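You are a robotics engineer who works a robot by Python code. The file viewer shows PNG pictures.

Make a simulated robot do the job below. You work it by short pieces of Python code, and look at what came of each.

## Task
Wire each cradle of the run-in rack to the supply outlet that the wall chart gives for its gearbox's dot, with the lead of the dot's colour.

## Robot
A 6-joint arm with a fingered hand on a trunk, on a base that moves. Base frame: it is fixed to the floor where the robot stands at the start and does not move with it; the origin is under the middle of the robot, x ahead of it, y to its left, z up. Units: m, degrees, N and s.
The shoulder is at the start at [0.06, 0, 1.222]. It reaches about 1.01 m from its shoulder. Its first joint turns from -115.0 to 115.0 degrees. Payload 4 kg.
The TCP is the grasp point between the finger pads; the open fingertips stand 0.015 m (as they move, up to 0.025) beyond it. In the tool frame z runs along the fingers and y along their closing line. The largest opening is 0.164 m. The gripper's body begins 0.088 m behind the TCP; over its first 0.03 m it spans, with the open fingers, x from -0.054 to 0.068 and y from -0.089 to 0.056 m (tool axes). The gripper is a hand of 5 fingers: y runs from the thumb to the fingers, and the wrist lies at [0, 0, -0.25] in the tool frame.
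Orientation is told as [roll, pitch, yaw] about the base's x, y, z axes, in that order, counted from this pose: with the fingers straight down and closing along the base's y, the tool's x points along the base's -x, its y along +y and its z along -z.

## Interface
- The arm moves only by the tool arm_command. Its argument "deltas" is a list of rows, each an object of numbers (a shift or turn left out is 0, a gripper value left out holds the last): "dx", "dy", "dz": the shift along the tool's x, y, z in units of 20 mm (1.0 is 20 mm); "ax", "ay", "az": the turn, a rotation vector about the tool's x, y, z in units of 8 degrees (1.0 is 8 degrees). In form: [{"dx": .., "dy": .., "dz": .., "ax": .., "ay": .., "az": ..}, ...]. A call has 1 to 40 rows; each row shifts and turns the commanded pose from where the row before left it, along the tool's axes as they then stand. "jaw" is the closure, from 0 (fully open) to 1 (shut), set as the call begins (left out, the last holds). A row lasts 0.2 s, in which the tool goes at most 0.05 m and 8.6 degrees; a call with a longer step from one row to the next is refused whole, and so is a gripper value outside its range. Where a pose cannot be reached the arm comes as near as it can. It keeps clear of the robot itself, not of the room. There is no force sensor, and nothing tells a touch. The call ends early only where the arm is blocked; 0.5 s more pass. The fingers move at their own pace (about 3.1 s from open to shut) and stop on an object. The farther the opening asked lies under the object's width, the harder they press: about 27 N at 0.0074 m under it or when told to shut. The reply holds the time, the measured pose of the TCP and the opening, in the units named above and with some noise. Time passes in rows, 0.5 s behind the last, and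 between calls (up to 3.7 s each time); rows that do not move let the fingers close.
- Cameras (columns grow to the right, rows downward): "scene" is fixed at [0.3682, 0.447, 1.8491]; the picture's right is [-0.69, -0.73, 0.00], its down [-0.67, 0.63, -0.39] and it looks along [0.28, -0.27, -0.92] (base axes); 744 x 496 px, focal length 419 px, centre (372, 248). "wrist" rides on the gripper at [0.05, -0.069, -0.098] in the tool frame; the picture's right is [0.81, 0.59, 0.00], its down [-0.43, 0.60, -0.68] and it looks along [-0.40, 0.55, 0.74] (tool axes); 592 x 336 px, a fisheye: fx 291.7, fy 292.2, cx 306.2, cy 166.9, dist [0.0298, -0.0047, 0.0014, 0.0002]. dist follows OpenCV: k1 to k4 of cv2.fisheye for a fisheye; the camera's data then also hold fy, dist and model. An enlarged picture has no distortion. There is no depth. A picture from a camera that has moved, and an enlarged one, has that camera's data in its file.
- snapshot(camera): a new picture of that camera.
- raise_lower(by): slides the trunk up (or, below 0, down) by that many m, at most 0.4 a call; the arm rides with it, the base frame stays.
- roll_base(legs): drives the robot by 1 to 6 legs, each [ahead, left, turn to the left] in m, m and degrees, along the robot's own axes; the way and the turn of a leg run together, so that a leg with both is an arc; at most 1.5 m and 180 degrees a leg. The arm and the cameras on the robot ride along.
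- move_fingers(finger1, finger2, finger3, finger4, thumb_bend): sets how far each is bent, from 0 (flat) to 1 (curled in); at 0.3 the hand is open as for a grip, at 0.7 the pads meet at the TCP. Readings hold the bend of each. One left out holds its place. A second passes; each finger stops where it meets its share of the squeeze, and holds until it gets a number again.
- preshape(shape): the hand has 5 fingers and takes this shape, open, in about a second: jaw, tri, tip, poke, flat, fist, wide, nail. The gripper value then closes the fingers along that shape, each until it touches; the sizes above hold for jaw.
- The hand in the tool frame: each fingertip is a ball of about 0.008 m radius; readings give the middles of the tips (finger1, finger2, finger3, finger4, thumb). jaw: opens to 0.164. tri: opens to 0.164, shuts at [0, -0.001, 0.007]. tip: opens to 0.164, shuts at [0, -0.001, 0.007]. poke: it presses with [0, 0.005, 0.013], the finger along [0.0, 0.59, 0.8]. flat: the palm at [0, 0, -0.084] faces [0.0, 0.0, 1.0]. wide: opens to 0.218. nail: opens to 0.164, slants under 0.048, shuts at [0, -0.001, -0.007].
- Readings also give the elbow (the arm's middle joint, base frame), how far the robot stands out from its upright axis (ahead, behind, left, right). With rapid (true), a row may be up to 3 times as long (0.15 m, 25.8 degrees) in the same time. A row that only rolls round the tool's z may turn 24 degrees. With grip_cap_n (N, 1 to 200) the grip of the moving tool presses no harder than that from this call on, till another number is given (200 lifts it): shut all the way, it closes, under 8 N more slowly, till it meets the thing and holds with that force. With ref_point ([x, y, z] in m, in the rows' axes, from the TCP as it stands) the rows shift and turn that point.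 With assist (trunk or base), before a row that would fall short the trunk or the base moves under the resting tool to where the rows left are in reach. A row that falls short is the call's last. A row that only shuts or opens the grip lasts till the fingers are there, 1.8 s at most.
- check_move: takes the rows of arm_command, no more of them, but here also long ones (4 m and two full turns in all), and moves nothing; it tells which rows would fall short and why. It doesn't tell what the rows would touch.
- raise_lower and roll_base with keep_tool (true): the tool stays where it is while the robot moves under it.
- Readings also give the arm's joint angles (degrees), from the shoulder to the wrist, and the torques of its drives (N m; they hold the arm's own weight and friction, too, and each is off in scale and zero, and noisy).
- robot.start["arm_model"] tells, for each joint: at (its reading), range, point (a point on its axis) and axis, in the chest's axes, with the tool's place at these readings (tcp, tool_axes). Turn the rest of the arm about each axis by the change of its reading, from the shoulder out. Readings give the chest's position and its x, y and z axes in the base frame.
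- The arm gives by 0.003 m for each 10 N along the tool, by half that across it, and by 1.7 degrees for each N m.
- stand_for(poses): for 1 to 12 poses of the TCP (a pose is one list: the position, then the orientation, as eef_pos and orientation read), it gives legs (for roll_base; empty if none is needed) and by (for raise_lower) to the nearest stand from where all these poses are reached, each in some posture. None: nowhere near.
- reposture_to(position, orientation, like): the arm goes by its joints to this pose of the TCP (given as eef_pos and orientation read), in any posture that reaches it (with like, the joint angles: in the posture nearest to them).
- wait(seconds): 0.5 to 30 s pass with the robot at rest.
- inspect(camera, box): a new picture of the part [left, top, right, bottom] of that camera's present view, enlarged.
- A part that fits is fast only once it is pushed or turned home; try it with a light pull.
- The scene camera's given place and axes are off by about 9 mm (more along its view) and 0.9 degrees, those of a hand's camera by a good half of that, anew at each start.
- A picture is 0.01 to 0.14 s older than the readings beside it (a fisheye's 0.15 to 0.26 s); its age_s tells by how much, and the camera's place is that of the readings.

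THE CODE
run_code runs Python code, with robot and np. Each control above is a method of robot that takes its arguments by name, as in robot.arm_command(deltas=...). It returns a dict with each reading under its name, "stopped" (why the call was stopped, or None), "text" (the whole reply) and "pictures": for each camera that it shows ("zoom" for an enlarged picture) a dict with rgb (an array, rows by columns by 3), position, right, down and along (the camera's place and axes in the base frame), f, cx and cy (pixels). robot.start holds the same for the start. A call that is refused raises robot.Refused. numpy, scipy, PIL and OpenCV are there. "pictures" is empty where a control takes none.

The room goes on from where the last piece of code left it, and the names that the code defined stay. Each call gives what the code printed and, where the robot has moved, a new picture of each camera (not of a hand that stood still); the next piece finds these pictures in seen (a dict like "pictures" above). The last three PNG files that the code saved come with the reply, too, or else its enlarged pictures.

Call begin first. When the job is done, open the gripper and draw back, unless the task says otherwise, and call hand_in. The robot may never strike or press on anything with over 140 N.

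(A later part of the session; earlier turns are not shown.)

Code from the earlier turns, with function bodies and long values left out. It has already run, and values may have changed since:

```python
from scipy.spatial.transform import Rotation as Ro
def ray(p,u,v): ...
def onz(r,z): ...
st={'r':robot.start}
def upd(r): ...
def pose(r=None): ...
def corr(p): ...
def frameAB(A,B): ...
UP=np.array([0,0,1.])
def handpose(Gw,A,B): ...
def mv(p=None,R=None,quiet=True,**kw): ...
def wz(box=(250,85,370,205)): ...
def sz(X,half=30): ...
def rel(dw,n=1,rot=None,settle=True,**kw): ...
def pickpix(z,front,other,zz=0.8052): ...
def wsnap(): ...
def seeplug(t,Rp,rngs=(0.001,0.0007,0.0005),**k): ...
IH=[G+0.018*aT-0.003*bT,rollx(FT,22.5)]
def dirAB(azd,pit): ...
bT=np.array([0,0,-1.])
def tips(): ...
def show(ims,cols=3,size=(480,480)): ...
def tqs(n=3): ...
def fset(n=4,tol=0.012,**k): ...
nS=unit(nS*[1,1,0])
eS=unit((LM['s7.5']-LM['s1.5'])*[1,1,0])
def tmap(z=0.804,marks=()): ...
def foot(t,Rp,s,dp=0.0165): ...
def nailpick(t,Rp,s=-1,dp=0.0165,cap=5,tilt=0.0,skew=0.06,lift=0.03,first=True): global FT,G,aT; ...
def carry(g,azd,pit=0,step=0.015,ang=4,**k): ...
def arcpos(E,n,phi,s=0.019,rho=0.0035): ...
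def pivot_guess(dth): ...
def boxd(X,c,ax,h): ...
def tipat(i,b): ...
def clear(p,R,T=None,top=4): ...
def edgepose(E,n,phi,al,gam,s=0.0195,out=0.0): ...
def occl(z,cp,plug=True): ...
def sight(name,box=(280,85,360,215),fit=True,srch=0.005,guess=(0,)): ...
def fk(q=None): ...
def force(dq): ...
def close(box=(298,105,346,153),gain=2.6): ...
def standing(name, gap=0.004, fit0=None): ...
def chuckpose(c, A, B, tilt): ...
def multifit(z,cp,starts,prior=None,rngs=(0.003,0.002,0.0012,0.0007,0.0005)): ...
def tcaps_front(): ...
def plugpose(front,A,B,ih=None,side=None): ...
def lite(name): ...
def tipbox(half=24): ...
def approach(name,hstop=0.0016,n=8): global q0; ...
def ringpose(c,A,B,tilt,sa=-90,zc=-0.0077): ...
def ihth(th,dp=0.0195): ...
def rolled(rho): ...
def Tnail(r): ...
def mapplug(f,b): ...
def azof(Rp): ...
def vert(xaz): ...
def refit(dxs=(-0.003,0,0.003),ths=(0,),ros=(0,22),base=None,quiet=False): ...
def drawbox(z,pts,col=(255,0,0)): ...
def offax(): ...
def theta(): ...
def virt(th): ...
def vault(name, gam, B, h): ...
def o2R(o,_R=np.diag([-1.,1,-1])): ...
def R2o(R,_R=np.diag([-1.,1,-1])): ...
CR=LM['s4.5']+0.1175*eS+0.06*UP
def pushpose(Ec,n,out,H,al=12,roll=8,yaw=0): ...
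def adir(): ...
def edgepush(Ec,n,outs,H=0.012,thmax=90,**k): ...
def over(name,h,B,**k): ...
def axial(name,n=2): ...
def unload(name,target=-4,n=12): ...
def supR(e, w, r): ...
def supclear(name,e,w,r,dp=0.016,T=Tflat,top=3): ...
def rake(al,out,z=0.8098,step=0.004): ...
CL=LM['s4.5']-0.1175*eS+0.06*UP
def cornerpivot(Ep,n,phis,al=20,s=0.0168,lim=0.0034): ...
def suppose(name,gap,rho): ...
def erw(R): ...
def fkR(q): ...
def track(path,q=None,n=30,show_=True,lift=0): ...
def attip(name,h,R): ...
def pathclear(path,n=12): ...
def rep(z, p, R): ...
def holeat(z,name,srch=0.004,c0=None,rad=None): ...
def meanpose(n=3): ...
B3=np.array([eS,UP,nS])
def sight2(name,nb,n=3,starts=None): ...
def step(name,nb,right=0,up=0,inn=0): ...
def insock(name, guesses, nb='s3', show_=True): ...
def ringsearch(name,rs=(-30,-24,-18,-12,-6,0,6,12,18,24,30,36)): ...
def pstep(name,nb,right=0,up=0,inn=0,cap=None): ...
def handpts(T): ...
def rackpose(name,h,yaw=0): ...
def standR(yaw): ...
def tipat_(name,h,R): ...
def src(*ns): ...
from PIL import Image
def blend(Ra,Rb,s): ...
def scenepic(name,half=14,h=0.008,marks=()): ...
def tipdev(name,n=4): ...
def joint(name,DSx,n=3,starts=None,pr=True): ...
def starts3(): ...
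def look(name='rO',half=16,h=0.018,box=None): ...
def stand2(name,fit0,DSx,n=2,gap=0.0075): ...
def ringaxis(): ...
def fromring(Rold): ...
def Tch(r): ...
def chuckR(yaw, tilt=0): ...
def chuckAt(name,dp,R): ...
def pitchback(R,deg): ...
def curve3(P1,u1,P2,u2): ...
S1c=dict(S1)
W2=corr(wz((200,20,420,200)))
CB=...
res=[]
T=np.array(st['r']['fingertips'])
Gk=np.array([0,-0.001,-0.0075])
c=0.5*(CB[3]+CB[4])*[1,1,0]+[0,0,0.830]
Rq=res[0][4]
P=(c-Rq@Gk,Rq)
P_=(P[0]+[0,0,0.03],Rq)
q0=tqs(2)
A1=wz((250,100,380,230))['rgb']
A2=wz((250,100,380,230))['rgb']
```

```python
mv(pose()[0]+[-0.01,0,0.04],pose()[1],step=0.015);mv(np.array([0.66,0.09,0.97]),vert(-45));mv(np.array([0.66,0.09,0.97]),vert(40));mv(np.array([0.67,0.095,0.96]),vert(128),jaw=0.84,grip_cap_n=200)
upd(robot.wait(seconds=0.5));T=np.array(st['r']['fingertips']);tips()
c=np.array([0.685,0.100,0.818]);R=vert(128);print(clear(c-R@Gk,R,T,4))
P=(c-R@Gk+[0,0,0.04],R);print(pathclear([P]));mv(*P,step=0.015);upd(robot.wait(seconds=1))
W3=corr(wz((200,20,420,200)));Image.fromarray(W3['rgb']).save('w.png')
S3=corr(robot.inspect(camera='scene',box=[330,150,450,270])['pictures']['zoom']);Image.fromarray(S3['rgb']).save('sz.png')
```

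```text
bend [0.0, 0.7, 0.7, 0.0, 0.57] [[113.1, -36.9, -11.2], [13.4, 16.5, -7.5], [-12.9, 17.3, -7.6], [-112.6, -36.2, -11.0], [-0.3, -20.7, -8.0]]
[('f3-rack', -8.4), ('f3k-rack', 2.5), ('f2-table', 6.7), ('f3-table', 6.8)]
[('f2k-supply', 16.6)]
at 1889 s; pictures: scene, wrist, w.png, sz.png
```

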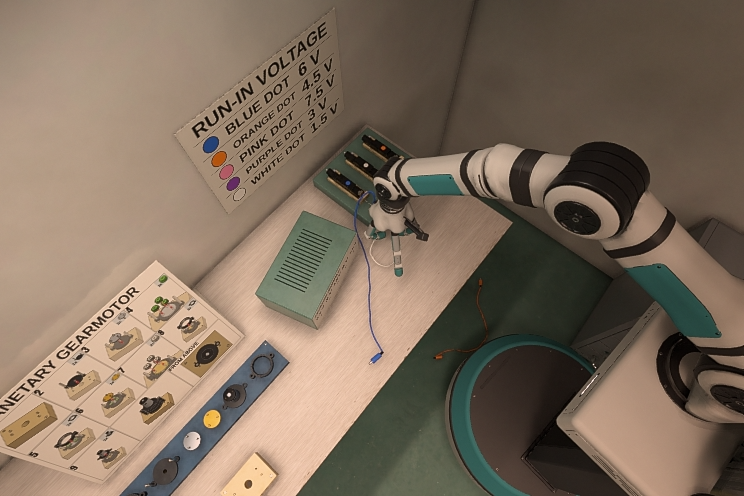

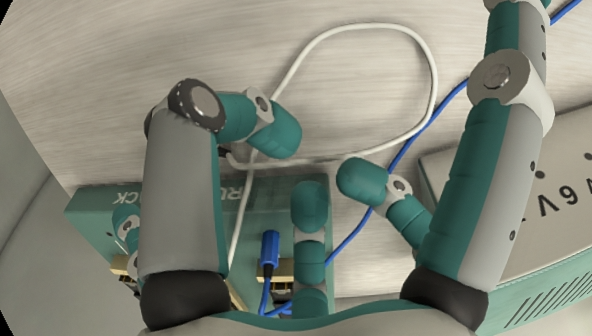

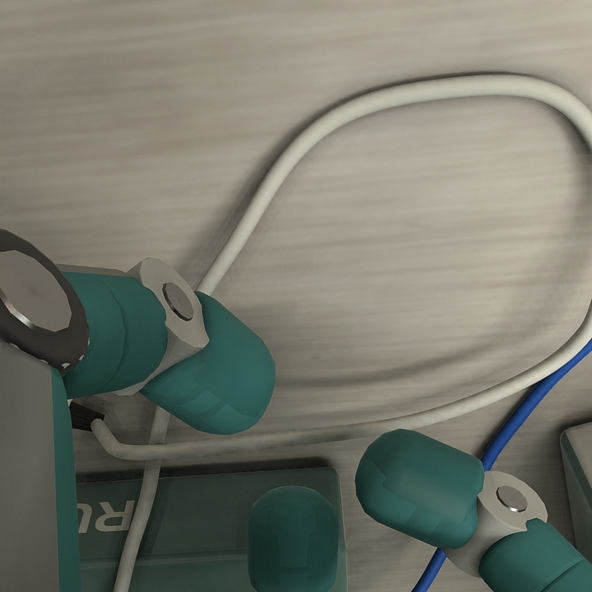

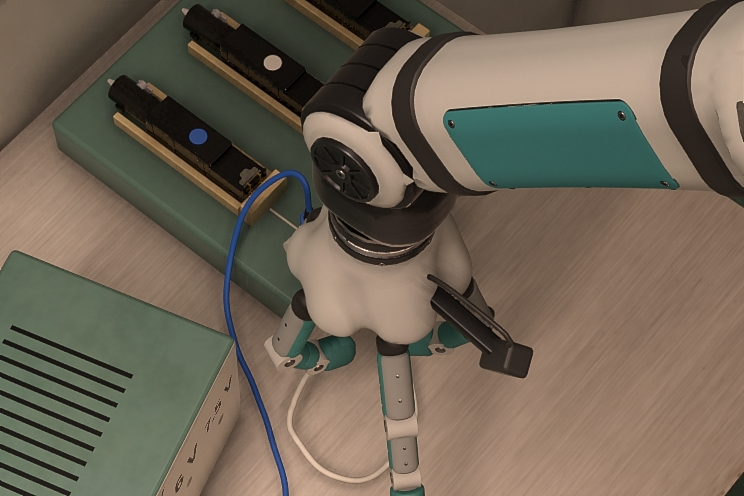

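```python
mv(np.array([0.66,0.09,0.97]),vert(128));mv(np.array([0.62,-0.1,1.0]),vert(100));upd(robot.wait(seconds=1))
tmap()
```

```text
at 1894 s; pictures: scene, wrist, s155.png
```

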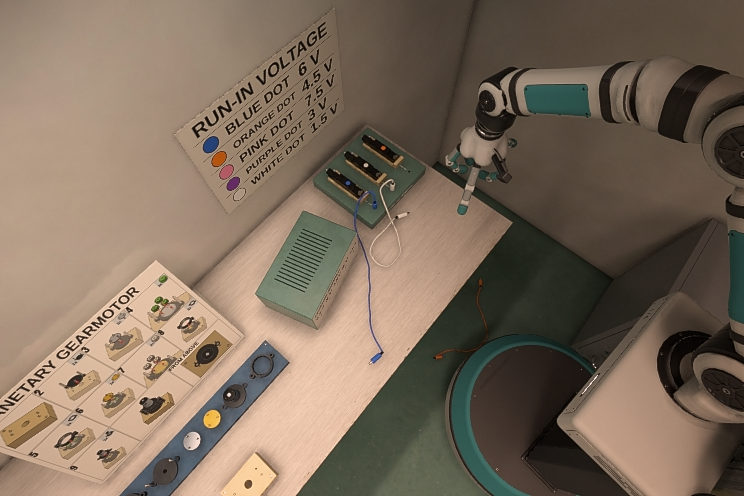

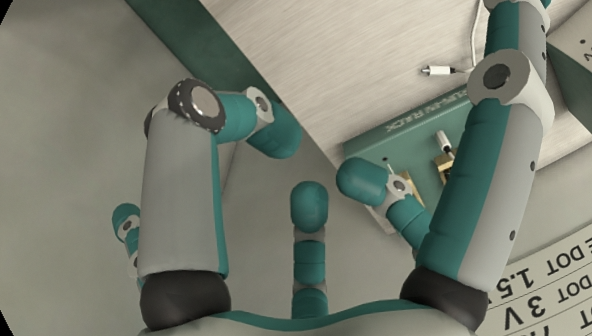

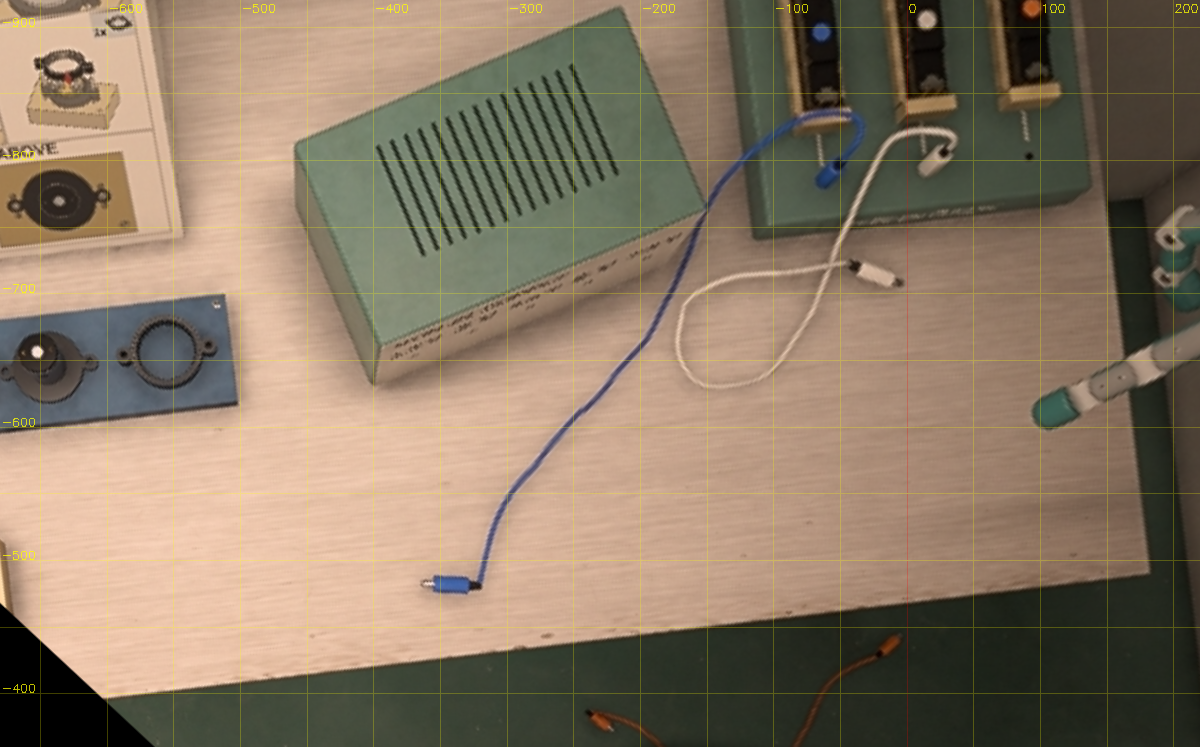

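```python
upd(robot.arm_command(deltas=[{}]*4,jaw=0.7,grip_cap_n=200));fset(finger3=0.35,finger1=0,finger4=0);tips();T3=np.array(st['r']['fingertips'][2])
Rk=vert(133)
def rk(x,y,z,step=0.006):
    r=mv(np.array([x,y,z])-Rk@T3,Rk,step=step);upd(robot.wait(seconds=0.5));return r
for z_ in (0.86,0.811): print(clear(np.array([0.733,0.030,z_])-Rk@T3,Rk))
rk(0.73,0.028,0.93,0.03);rk(0.732,0.028,0.85,0.015)
show([wz((230,120,390,280))['rgb'],sz(np.array([0.72,0.03,0.82]),40)['rgb']],cols=2,size=(600,600))
```

```text
bend [0.0, 0.62, 0.35, 0.0, 0.48] [[111.5, -36.0, -10.8], [19.4, 26.0, -6.9], [-46.7, 64.8, 6.9], [-118.1, -37.8, -15.8], [0.7, -31.4, -7.8]]
[('f3-rack', 16.9), ('f3-plugrW', 38.6), ('f3-plugrB', 42.4), ('f3-table', 48.7)]
[('f3-table', -0.3), ('f3-rack', 3.5), ('f2-table', 13.5), ('th-table', 14.4)]
at 1904 s; pictures: scene, wrist, s156.png
```

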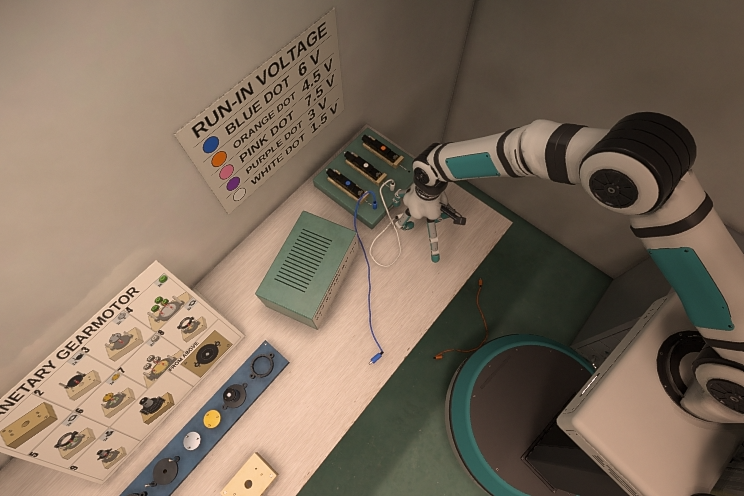

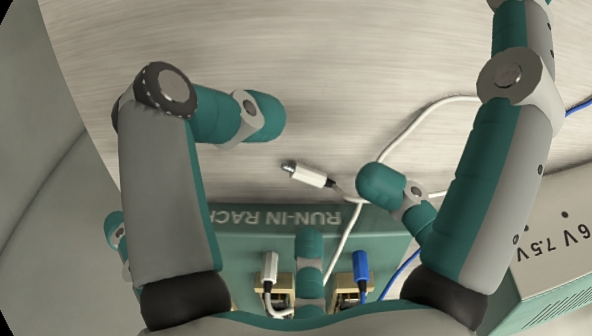

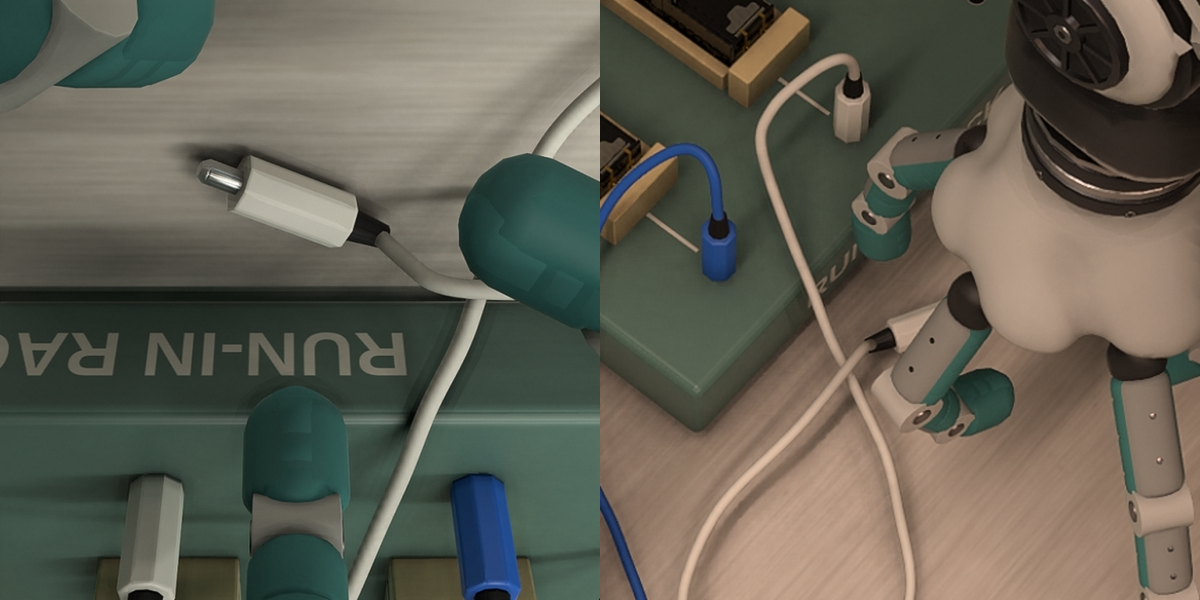

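```python
rk(0.7325,0.029,0.825);q0=tqs(2);rk(0.7325,0.029,0.8112,0.004);print(np.round(force(tqs(2)-q0),1));A=[wz((230,120,390,280))['rgb']]
rk(0.712,0.027,0.8112,0.004);A.append(wz((230,120,390,280))['rgb'])
rk(0.69,0.023,0.8112,0.004);A.append(wz((230,120,390,280))['rgb']);print(np.round(force(tqs(2)-q0),1))
show(A)
```

```text
[-0.1 -0.2  0.1]
[-0.1 -0.3  3.3]
at 1914 s; pictures: scene, wrist, s157.png
```

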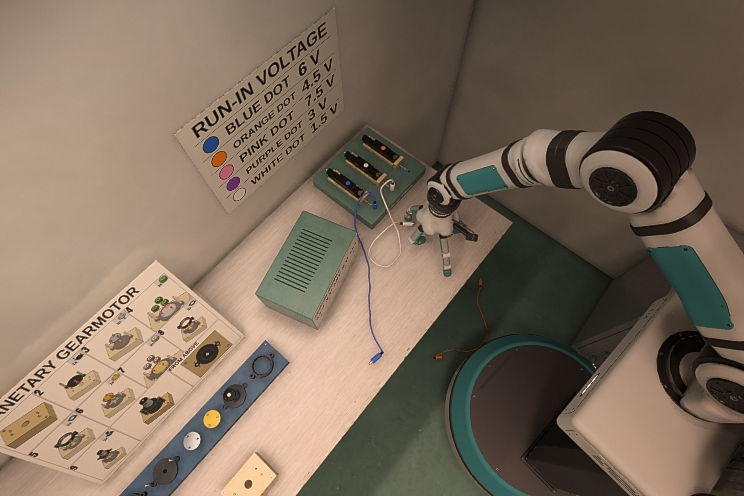

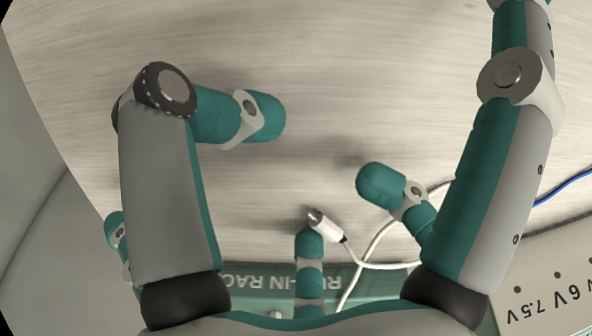

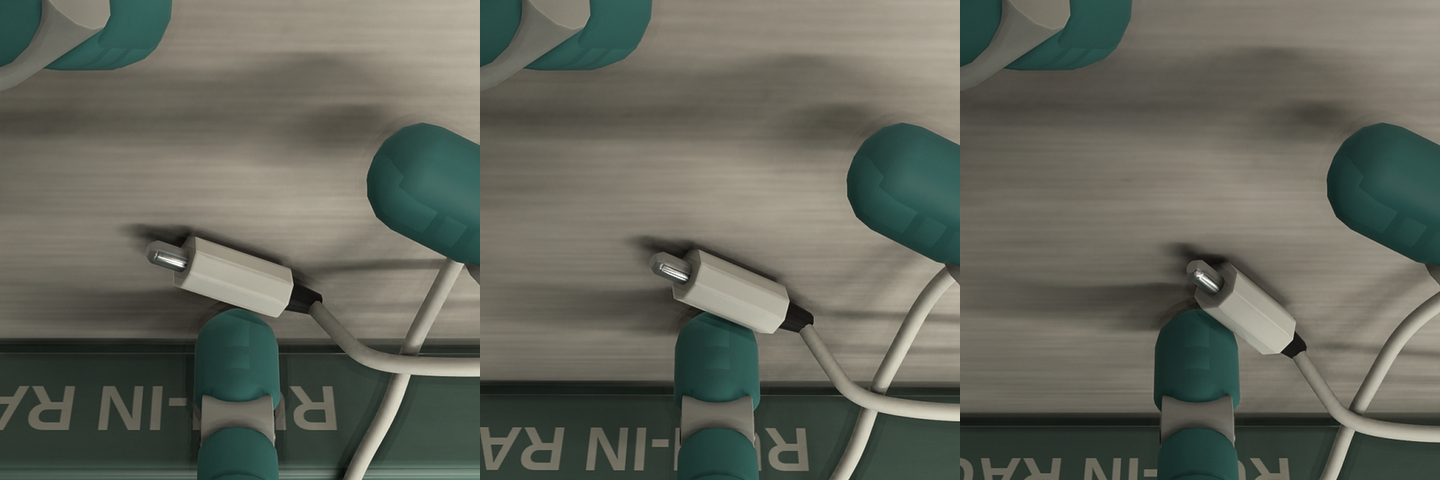

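```python
W=corr(seen['wrist']);print([np.round(onz(ray(W,*u),z_),4) for u,z_ in (((314,216),0.807),((345,239),0.812),((361,265),0.82))])
rk(0.712,0.026,0.8118,0.005);rk(0.708,0.046,0.8118,0.004);A=[wz((230,120,390,280))['rgb']]
rk(0.688,0.040,0.8118,0.004);A.append(wz((230,120,390,280))['rgb'])
rk(0.668,0.030,0.8118,0.004);A.append(wz((230,120,390,280))['rgb'])
show(A)
```

```text
[array([0.6729, 0.0216, 0.807 ]), array([0.691 , 0.0466, 0.812 ]), array([0.7147, 0.0642, 0.82  ])]
at 1922 s; pictures: scene, wrist, s158.png
```

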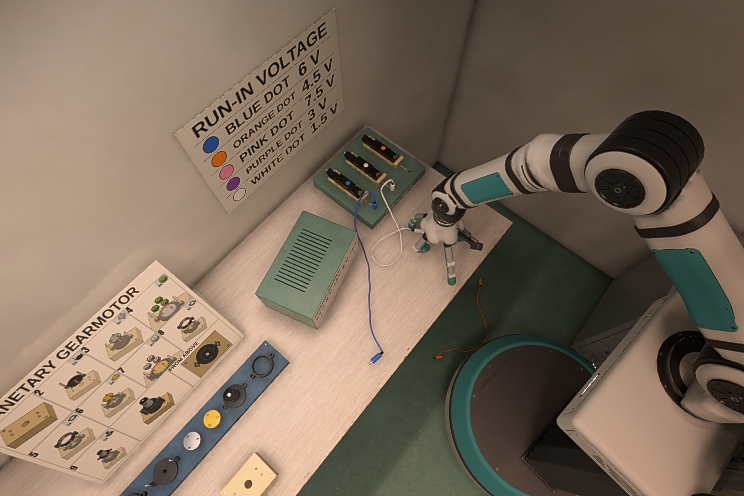

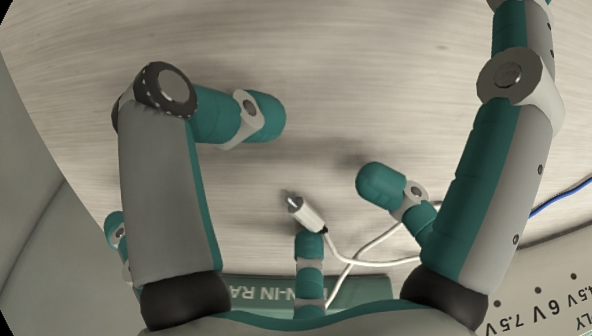

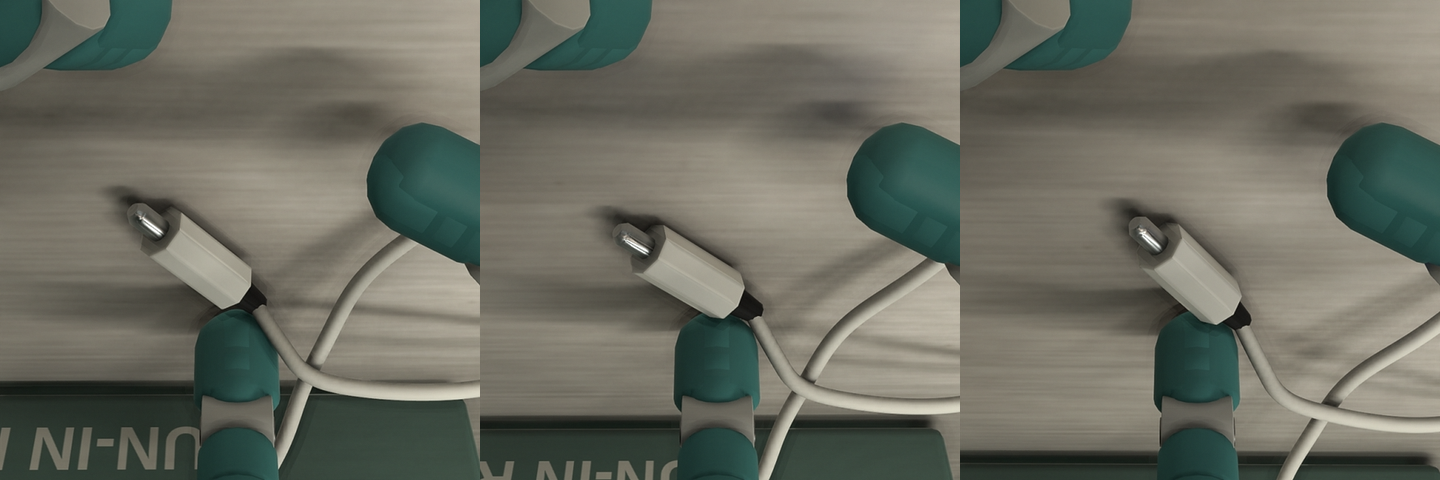

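```python
rk(0.674,0.030,0.813,0.004);rk(0.674,0.030,0.87,0.012);upd(robot.arm_command(deltas=[{}]*5,jaw=0.7,grip_cap_n=200));upd(robot.wait(seconds=0.5))
mv(np.array([0.62,0.0,0.89]),vert(90));mv(np.array([0.645,0.02,0.87]),vert(45));upd(robot.wait(seconds=1))
W=wsnap();Image.fromarray(W['rgb']).resize((1184,672)).save('w.png');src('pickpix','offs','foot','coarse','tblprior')
```

```text
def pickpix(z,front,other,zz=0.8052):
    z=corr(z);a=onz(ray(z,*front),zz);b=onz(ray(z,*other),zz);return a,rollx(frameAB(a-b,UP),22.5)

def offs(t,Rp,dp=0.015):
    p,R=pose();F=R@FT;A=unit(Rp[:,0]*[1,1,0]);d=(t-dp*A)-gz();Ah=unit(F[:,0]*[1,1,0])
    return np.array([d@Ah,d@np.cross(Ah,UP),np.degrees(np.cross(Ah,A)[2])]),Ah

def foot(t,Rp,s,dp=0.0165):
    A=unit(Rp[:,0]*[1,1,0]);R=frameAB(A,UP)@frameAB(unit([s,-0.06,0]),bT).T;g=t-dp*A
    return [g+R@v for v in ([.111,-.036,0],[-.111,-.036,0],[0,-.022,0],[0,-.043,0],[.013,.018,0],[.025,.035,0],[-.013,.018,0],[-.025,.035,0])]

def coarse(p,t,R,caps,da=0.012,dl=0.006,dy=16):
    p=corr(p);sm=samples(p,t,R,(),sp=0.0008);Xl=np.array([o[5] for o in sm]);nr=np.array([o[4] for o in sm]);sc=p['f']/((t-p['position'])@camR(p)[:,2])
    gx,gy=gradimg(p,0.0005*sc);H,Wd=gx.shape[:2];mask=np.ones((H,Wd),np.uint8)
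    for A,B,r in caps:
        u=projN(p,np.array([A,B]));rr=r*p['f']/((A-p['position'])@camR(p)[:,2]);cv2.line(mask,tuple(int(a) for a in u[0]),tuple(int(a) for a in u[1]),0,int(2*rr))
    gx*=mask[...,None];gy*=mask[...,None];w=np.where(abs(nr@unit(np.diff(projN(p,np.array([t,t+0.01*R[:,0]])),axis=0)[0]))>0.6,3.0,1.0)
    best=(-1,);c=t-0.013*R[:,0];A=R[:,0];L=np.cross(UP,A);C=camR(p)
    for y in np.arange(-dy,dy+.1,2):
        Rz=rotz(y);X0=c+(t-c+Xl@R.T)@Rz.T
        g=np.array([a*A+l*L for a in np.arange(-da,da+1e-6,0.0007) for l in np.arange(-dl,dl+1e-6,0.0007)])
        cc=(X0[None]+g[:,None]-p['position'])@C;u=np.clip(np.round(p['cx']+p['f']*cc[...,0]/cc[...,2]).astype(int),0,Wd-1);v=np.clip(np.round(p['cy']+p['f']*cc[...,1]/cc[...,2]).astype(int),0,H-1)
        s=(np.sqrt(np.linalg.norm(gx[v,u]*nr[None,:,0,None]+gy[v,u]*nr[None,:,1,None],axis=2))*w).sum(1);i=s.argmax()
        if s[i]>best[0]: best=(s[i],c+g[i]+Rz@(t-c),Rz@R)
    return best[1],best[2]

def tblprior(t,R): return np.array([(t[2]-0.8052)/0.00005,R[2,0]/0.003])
at 1932 s; pictures: scene, wrist, w.png
```

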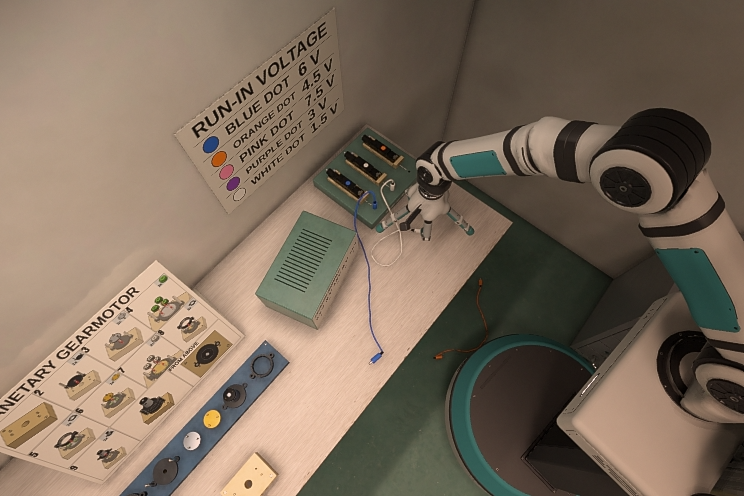

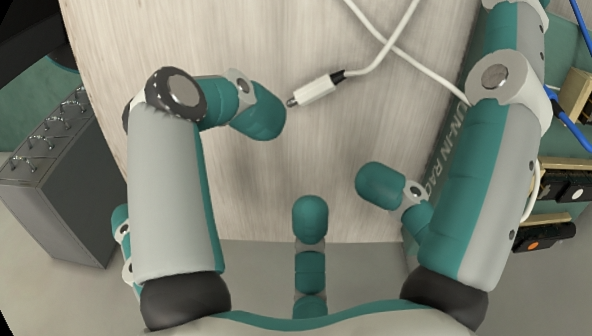

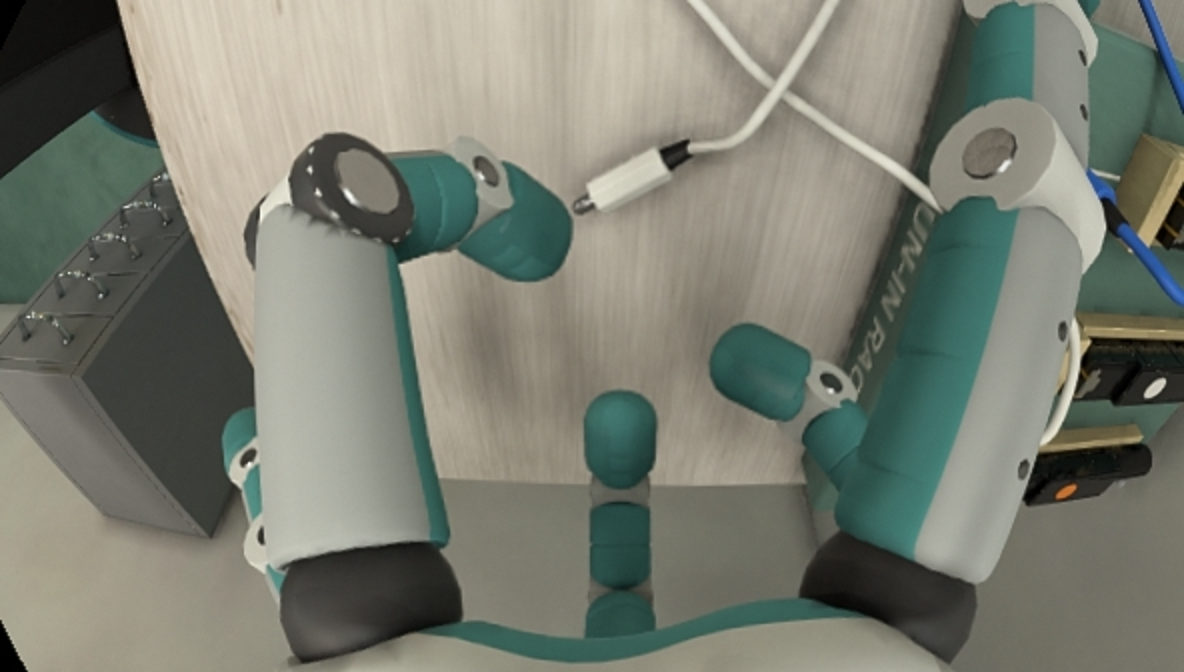

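```python
t,Rp=pickpix(W,(593/2,198/2),(662/2,164/2));t,Rp,im=seeplug(t,Rp,da=0.005,dl=0.004,dy=10);print(np.round(t,4),azof(Rp))
print([np.round(x[:2],3).tolist() for x in foot(t,Rp,-1)])
ims=nailpick(t,Rp,s=-1,dp=0.016)
aT=np.array([-1.,0,0]);FT=frameAB(aT,bT);G=np.array([0,-0.002,-0.0075])
show([im]+ims+[refit()],cols=4,size=(450,450))
```

```text
[0.6387 0.0163 0.8052] -139.3478748337042
[[0.706, 0.13], [0.546, -0.024], [0.636, 0.043], [0.621, 0.058], [0.673, 0.023], [0.694, 0.019], [0.654, 0.005], [0.658, -0.015]]
  off [-0.9 -0.8  0.1] [0.6505 0.026  0.8225]
  off [-3.1  1.   0.1] [0.6495 0.0244 0.8217]
  off [ 1.   0.4 -0. ] [0.6522 0.0273 0.8214]
[0.6534 0.0277 0.8094] [ 0.09 -0.2  -0.02  0.17  0.01 -0.05  0.02] [-9.6, -7.8, -7.5, -10.7, -7.1]
[0.6521 0.0271 0.8107] [ 0.1  -0.36 -0.03 -0.02  0.    0.02  0.01] [-9.6, -7.8, -7.5, -10.7, -7.1]
[0.6528 0.0269 0.8072] [ 0.09 -0.12 -0.29 -0.06  0.02 -0.02 -0.  ] [-9.6, -7.8, -7.5, -10.7, -7.1]
[0.6529 0.0274 0.8062] [ 0.38  1.29 -0.17  0.86  0.01  0.21 -0.09] [-9.6, -7.8, -7.5, -10.7, -7.2]
opening 0.0135
 [0.6525 0.0275 0.8366] [0.63, -25.61, -0.66, -5.02, 0.06, -0.02, -0.21] bend [0.15, 0.73, 0.73, 0.15, 0.61] [[100.9, -33.8, -0.9], [7.8, 10.6, -8.8], [-8.5, 10.7, -8.3], [-102.0, -33.6, -0.8], [-1.0, -14.6, -8.4]]
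front [-16.5  -2.4  -7.6] tip [-25.5  -2.9  -7.9] axis [-0.998 -0.048 -0.036] theta -2.1 | pinch from front 16.6 off -0.0 sc 4.2
front [-16.5  -2.5  -7.7] tip [-25.5  -2.9  -8. ] axis [-0.998 -0.048 -0.036] theta -2.1 | grip from front 16.5 axis off [-0.   0.3  0.4] sc 4.4
at 1956 s; pictures: scene, wrist, s159.png
```

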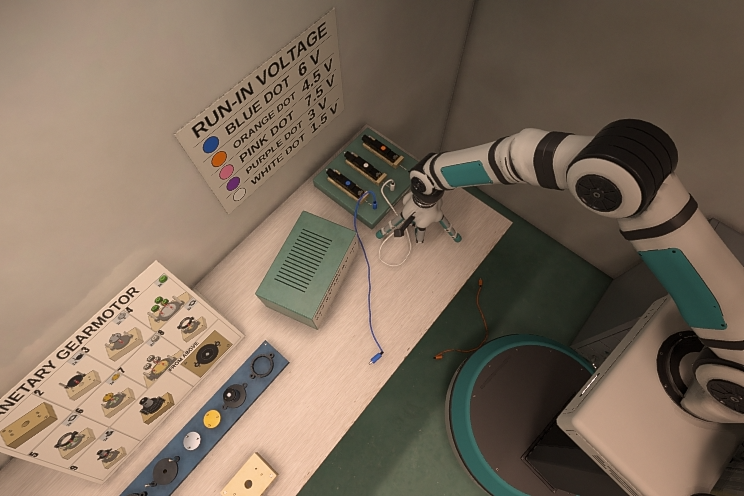

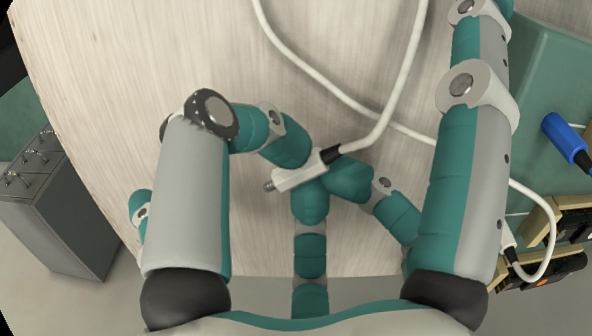

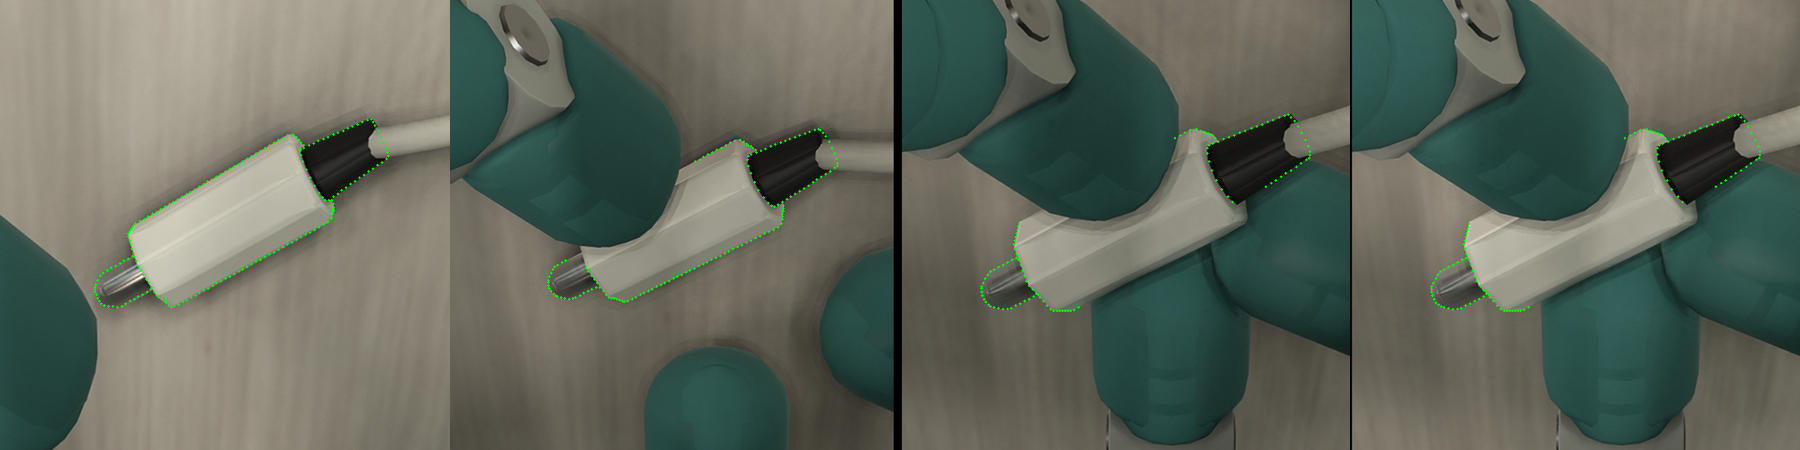

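```python
EL=CL-0.005*nS;azL=np.degrees(np.arctan2(-eS[1],-eS[0]));print(azL)
for phi in (10,20,40,61): print(phi,clear(*handpose(arcpos(EL,-eS,phi,s=0.0168,rho=0.003),*dirAB(azL,19)),top=3))
path=[handpose(np.array(g),*dirAB(a_,pt_)) for g,a_,pt_ in (((0.645,0.04,0.95),-139,0),((0.61,0.10,0.97),-60,0),((0.58,0.18,0.98),20,0),((0.59,0.30,0.98),95,8))]
P5=handpose(arcpos(EL,-eS,10,s=0.0168,rho=0.003)+[0,0,0.035],*dirAB(azL,19))
track(path+[P5]);print(pathclear(path+[P5]))
for P in path: mv(*P,step=0.015,ang=5)
upd(robot.wait(seconds=0.5));show([refit(dxs=(0,),ros=(0,))])
```

```text
112.88765575363693
10 [('f2-supply', 3.0), ('th-supply', 8.0), ('f3-supply', 16.2)]
20 [('f2-supply', 2.3), ('th-supply', 7.8), ('f1-supply', 13.9)]
40 [('f2-supply', 0.8), ('th-supply', 5.7), ('f1-supply', 8.3)]
61 [('f2-supply', -1.5), ('th-supply', 1.7), ('f1-supply', 3.6)]
[-4. 43. 91.  0. 45. 52.]  wrist range [ 0. 36. 48.] [ 0. 45. 52.] err 0.0
[-10.  38.  97.   0.  45. -20.]  wrist range [  0.  45. -20.] [ 0. 45. 52.] err 0.0
[-19.  36. 100.   0.  45. -91.]  wrist range [  0.  45. -91.] [  0.  45. -20.] err 0.0
[ -32.   45.   83.   -9.   56. -147.]  wrist range [  -9.   45. -147.] [  0.  56. -91.] err 0.0
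[ -42.   68.   48.  -19.   72. -153.]  wrist range [ -19.   56. -153.] [  -9.   72. -147.] err 0.0
[('f4-table', 18.5), ('f1-supply', 52.4), ('f4-supply', 57.9), ('f4-supply', 39.0), ('th-supply', 29.8)]
front [-16.4  -2.4  -7.7] tip [-25.4  -2.7  -8. ] axis [-0.999 -0.036 -0.032] theta -1.8 | grip from front 16.4 axis off [-0.   0.2  0.3] sc 5.8
at 1969 s; pictures: scene, wrist, s160.png
```

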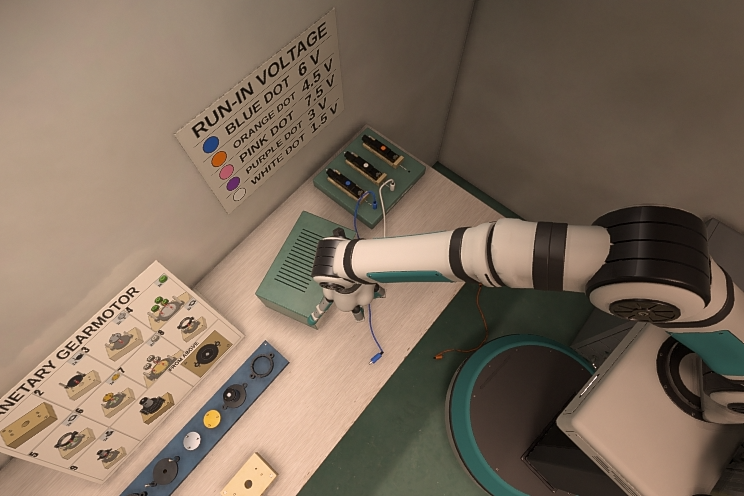

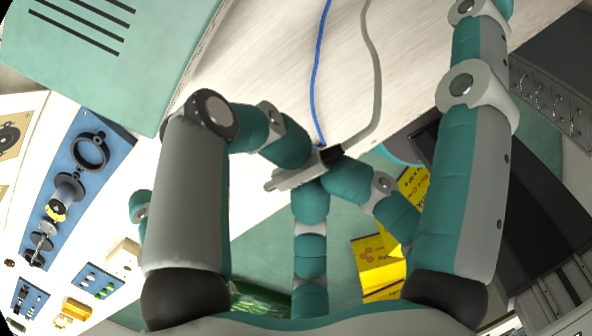

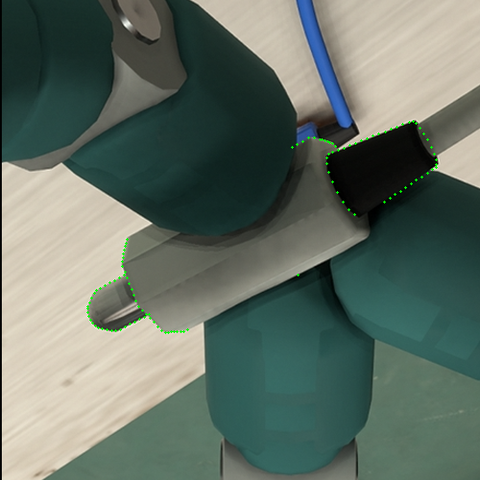

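```python
mv(*P5,step=0.012,ang=4);carry(arcpos(EL,-eS,10,s=0.0168,rho=0.003)+[0,0,0.01],azL,19,step=0.006);carry(arcpos(EL,-eS,10,s=0.0168,rho=0.003)+[0,0,0.003],azL,19,step=0.003)
q0=tqs(3)
ims=cornerpivot(EL,-eS,[14,22,30,37,44],al=19,s=0.0168)
show(ims+[sz(EL,25)['rgb']])
```

```text
14 [0.3 1.2 1. ] 0.0132 front [-16.6  -1.6  -5.5] tip [-25.5  -1.7  -4.7] axis [-0.996 -0.005  0.087] theta 5.0 | grip from front 16.7 axis off [0.  0.4 0.6] sc 5.2
22 [-0.1  0.2  1.2] 0.0135 front [-16.3  -1.8  -4.1] tip [-25.1  -2.1  -2.6] axis [-0.984 -0.024  0.175] theta 10.1 | grip from front 16.6 axis off [0.1 0.5 0.4] sc 5.0
30 [0.2 0.9 0.9] 0.0135 front [-15.9  -1.7  -2.5] tip [-24.4  -1.9   0.4] axis [-0.946 -0.024  0.322] theta 18.8 | grip from front 16.7 axis off [-0.1  0.7 -0.3] sc 5.1
37 [0.2 0.1 0.4] 0.0134 front [-15.6  -2.1  -2.1] tip [-23.9  -2.5   1.2] axis [-0.928 -0.045  0.37 ] theta 21.7 | grip from front 16.4 axis off [-0.3  0.7 -0.7] sc 4.9
44 [-0.6  0.3 -0. ] 0.0122 front [-14.5  -2.2   0. ] tip [-22.1  -2.7   4.8] axis [-0.845 -0.057  0.532] theta 32.1 | grip from front 16.3 axis off [-0.8  0.7 -1.1] sc 4.8
bend [0.15, 0.73, 0.73, 0.15, 0.61] [[100.9, -33.8, -0.9], [7.1, 10.4, -8.1], [-7.9, 11.1, -8.3], [-102.0, -33.6, -0.8], [-0.1, -13.7, -8.0]]
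at 1988 s; pictures: scene, wrist, s161.png
```

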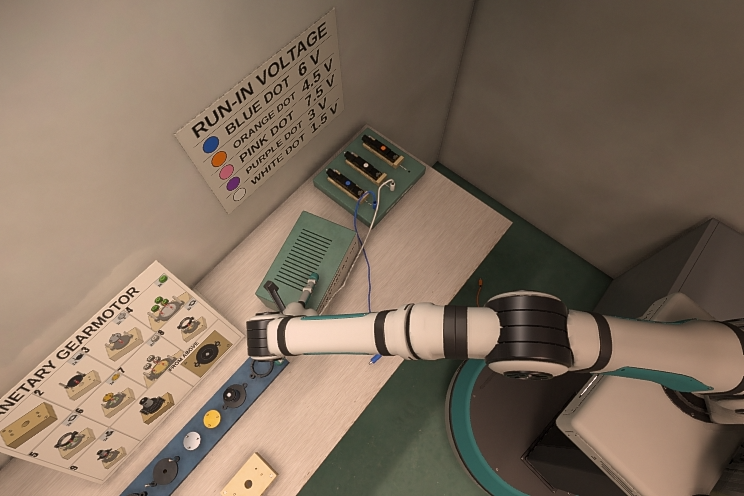

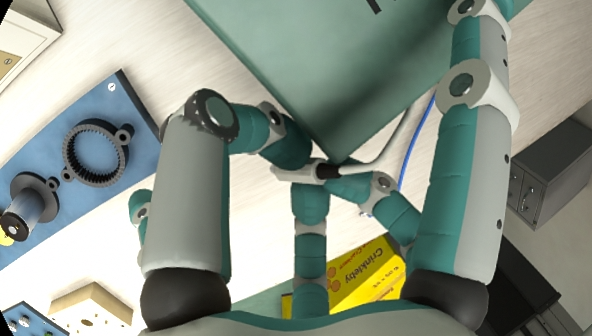

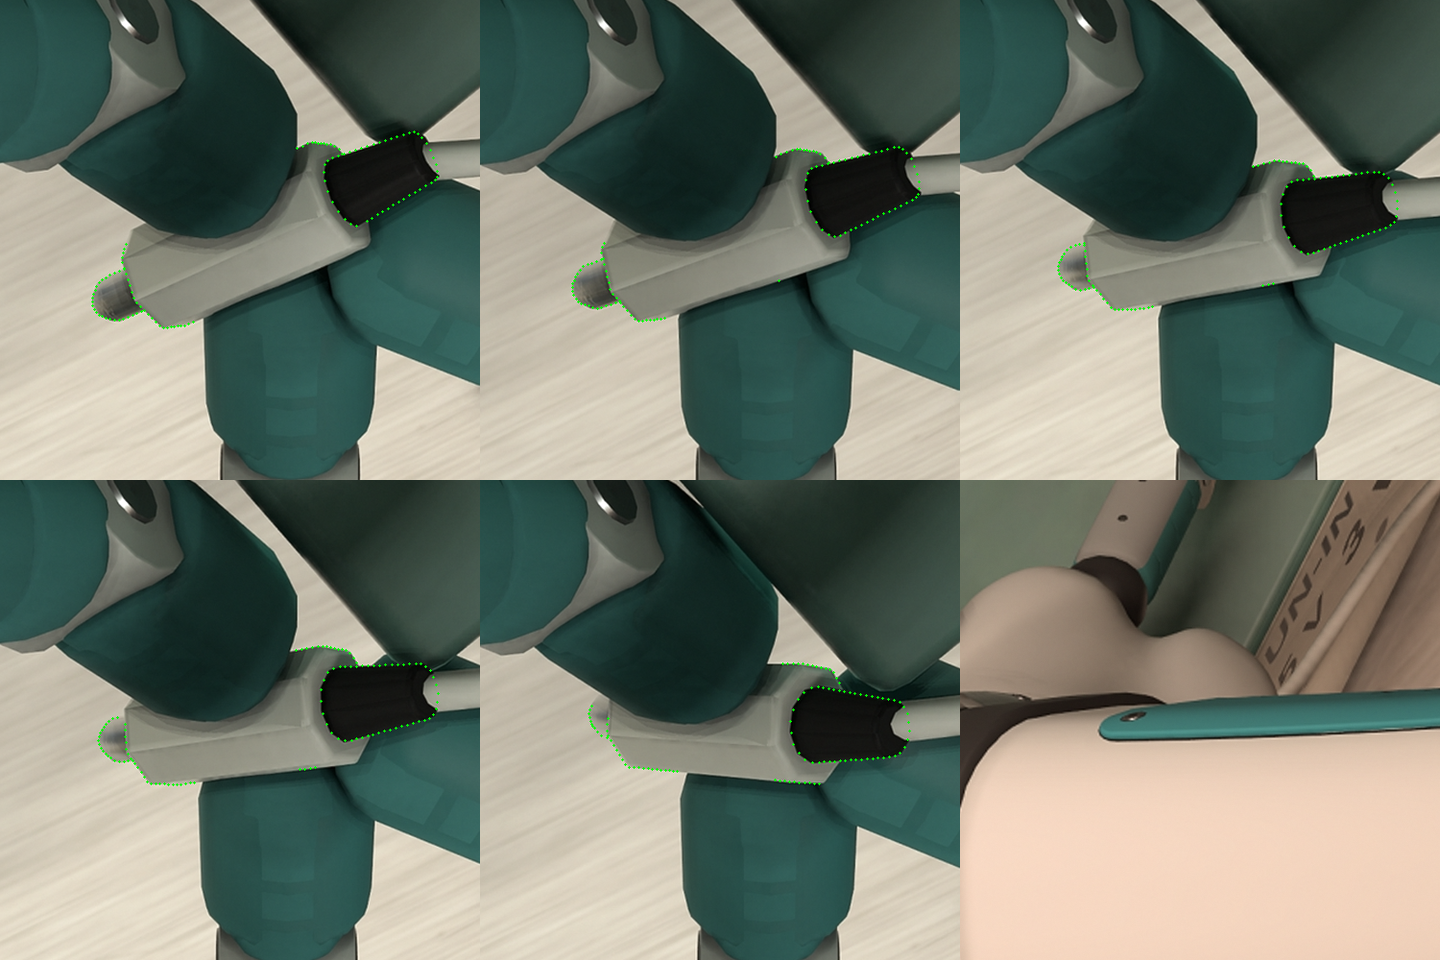

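```python
ims=cornerpivot(EL,-eS,[49,54],al=19,s=0.0168)
rel(-0.008*eS+0.002*UP,3);rel([0,0,0.05],4);ims.append(refit(dxs=(0,),ros=(0,)))
Ec=CR-0.0135*eS;kw2=dict(roll=8,yaw=-18)
def pl_pts(P):
    p,R=P;return p+R@(IH[0]+0.009*IH[1][:,0]),p+R@IH[0]
for o in (0.03,0.022,0.018,0.014,0.01,0.006):
    P=pushpose(Ec,nS,o,0.0115,**kw2);tp,fr=pl_pts(P);print(o,clear(*P,top=3),'tip',np.round(1000*B3@(tp-Ec),1),'front',np.round(1000*B3@(fr-Ec),1))
show(ims)
```

```text
49 [0.1 0.5 0.3] 0.0122 front [-13.9  -2.6   0.9] tip [-21.2  -3.    6.2] axis [-0.806 -0.035  0.59 ] theta 36.2 | grip from front 16.2 axis off [-0.9 -0.1 -1.2] sc 5.2
54 [-0.   0.6 -0.2] 0.012 front [-13.6  -2.8   1.4] tip [-20.6  -3.5   7.1] axis [-0.771 -0.073  0.633] theta 39.3 | grip from front 16.2 axis off [-1.1  0.4 -1.4] sc 5.3
bend [0.15, 0.73, 0.73, 0.15, 0.61] [[100.9, -33.8, -0.9], [7.1, 10.8, -8.1], [-7.9, 11.1, -8.3], [-102.0, -33.6, -0.8], [-0.1, -14.3, -7.4]]
front [-13.9  -3.1   0.9] tip [-21.   -3.8   6.3] axis [-0.796 -0.085  0.6  ] theta 36.8 | grip from front 16.2 axis off [-1.   0.3 -1.3] sc 5.6
0.03 [('f3-supply', 5.7), ('th-supply', 25.6), ('f2-supply', 26.1)] tip [ 5.4 -6.5 13.2] front [ 3.5  0.3 18.7]
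0.022 [('f3-supply', 4.3), ('th-supply', 18.0), ('f2-supply', 19.0)] tip [ 5.4 -6.5  5.2] front [ 3.5  0.3 10.7]
0.018 [('f3-supply', 3.6), ('th-supply', 14.3), ('f2-supply', 15.7)] tip [ 5.4 -6.5  1.2] front [3.5 0.3 6.7]
0.014 [('f3-supply', 2.8), ('th-supply', 10.7), ('f2-supply', 12.6)] tip [ 5.4 -6.5 -2.8] front [3.5 0.3 2.7]
0.01 [('f3-supply', 2.6), ('th-supply', 7.3), ('f2-supply', 9.8)] tip [ 5.4 -6.5 -6.8] front [ 3.5  0.3 -1.3]
0.006 [('f3-supply', 2.6), ('th-supply', 4.2), ('f2-supply', 7.5)] tip [  5.4  -6.5 -10.8] front [ 3.5  0.3 -5.3]
at 1994 s; pictures: scene, wrist, s162.png
```

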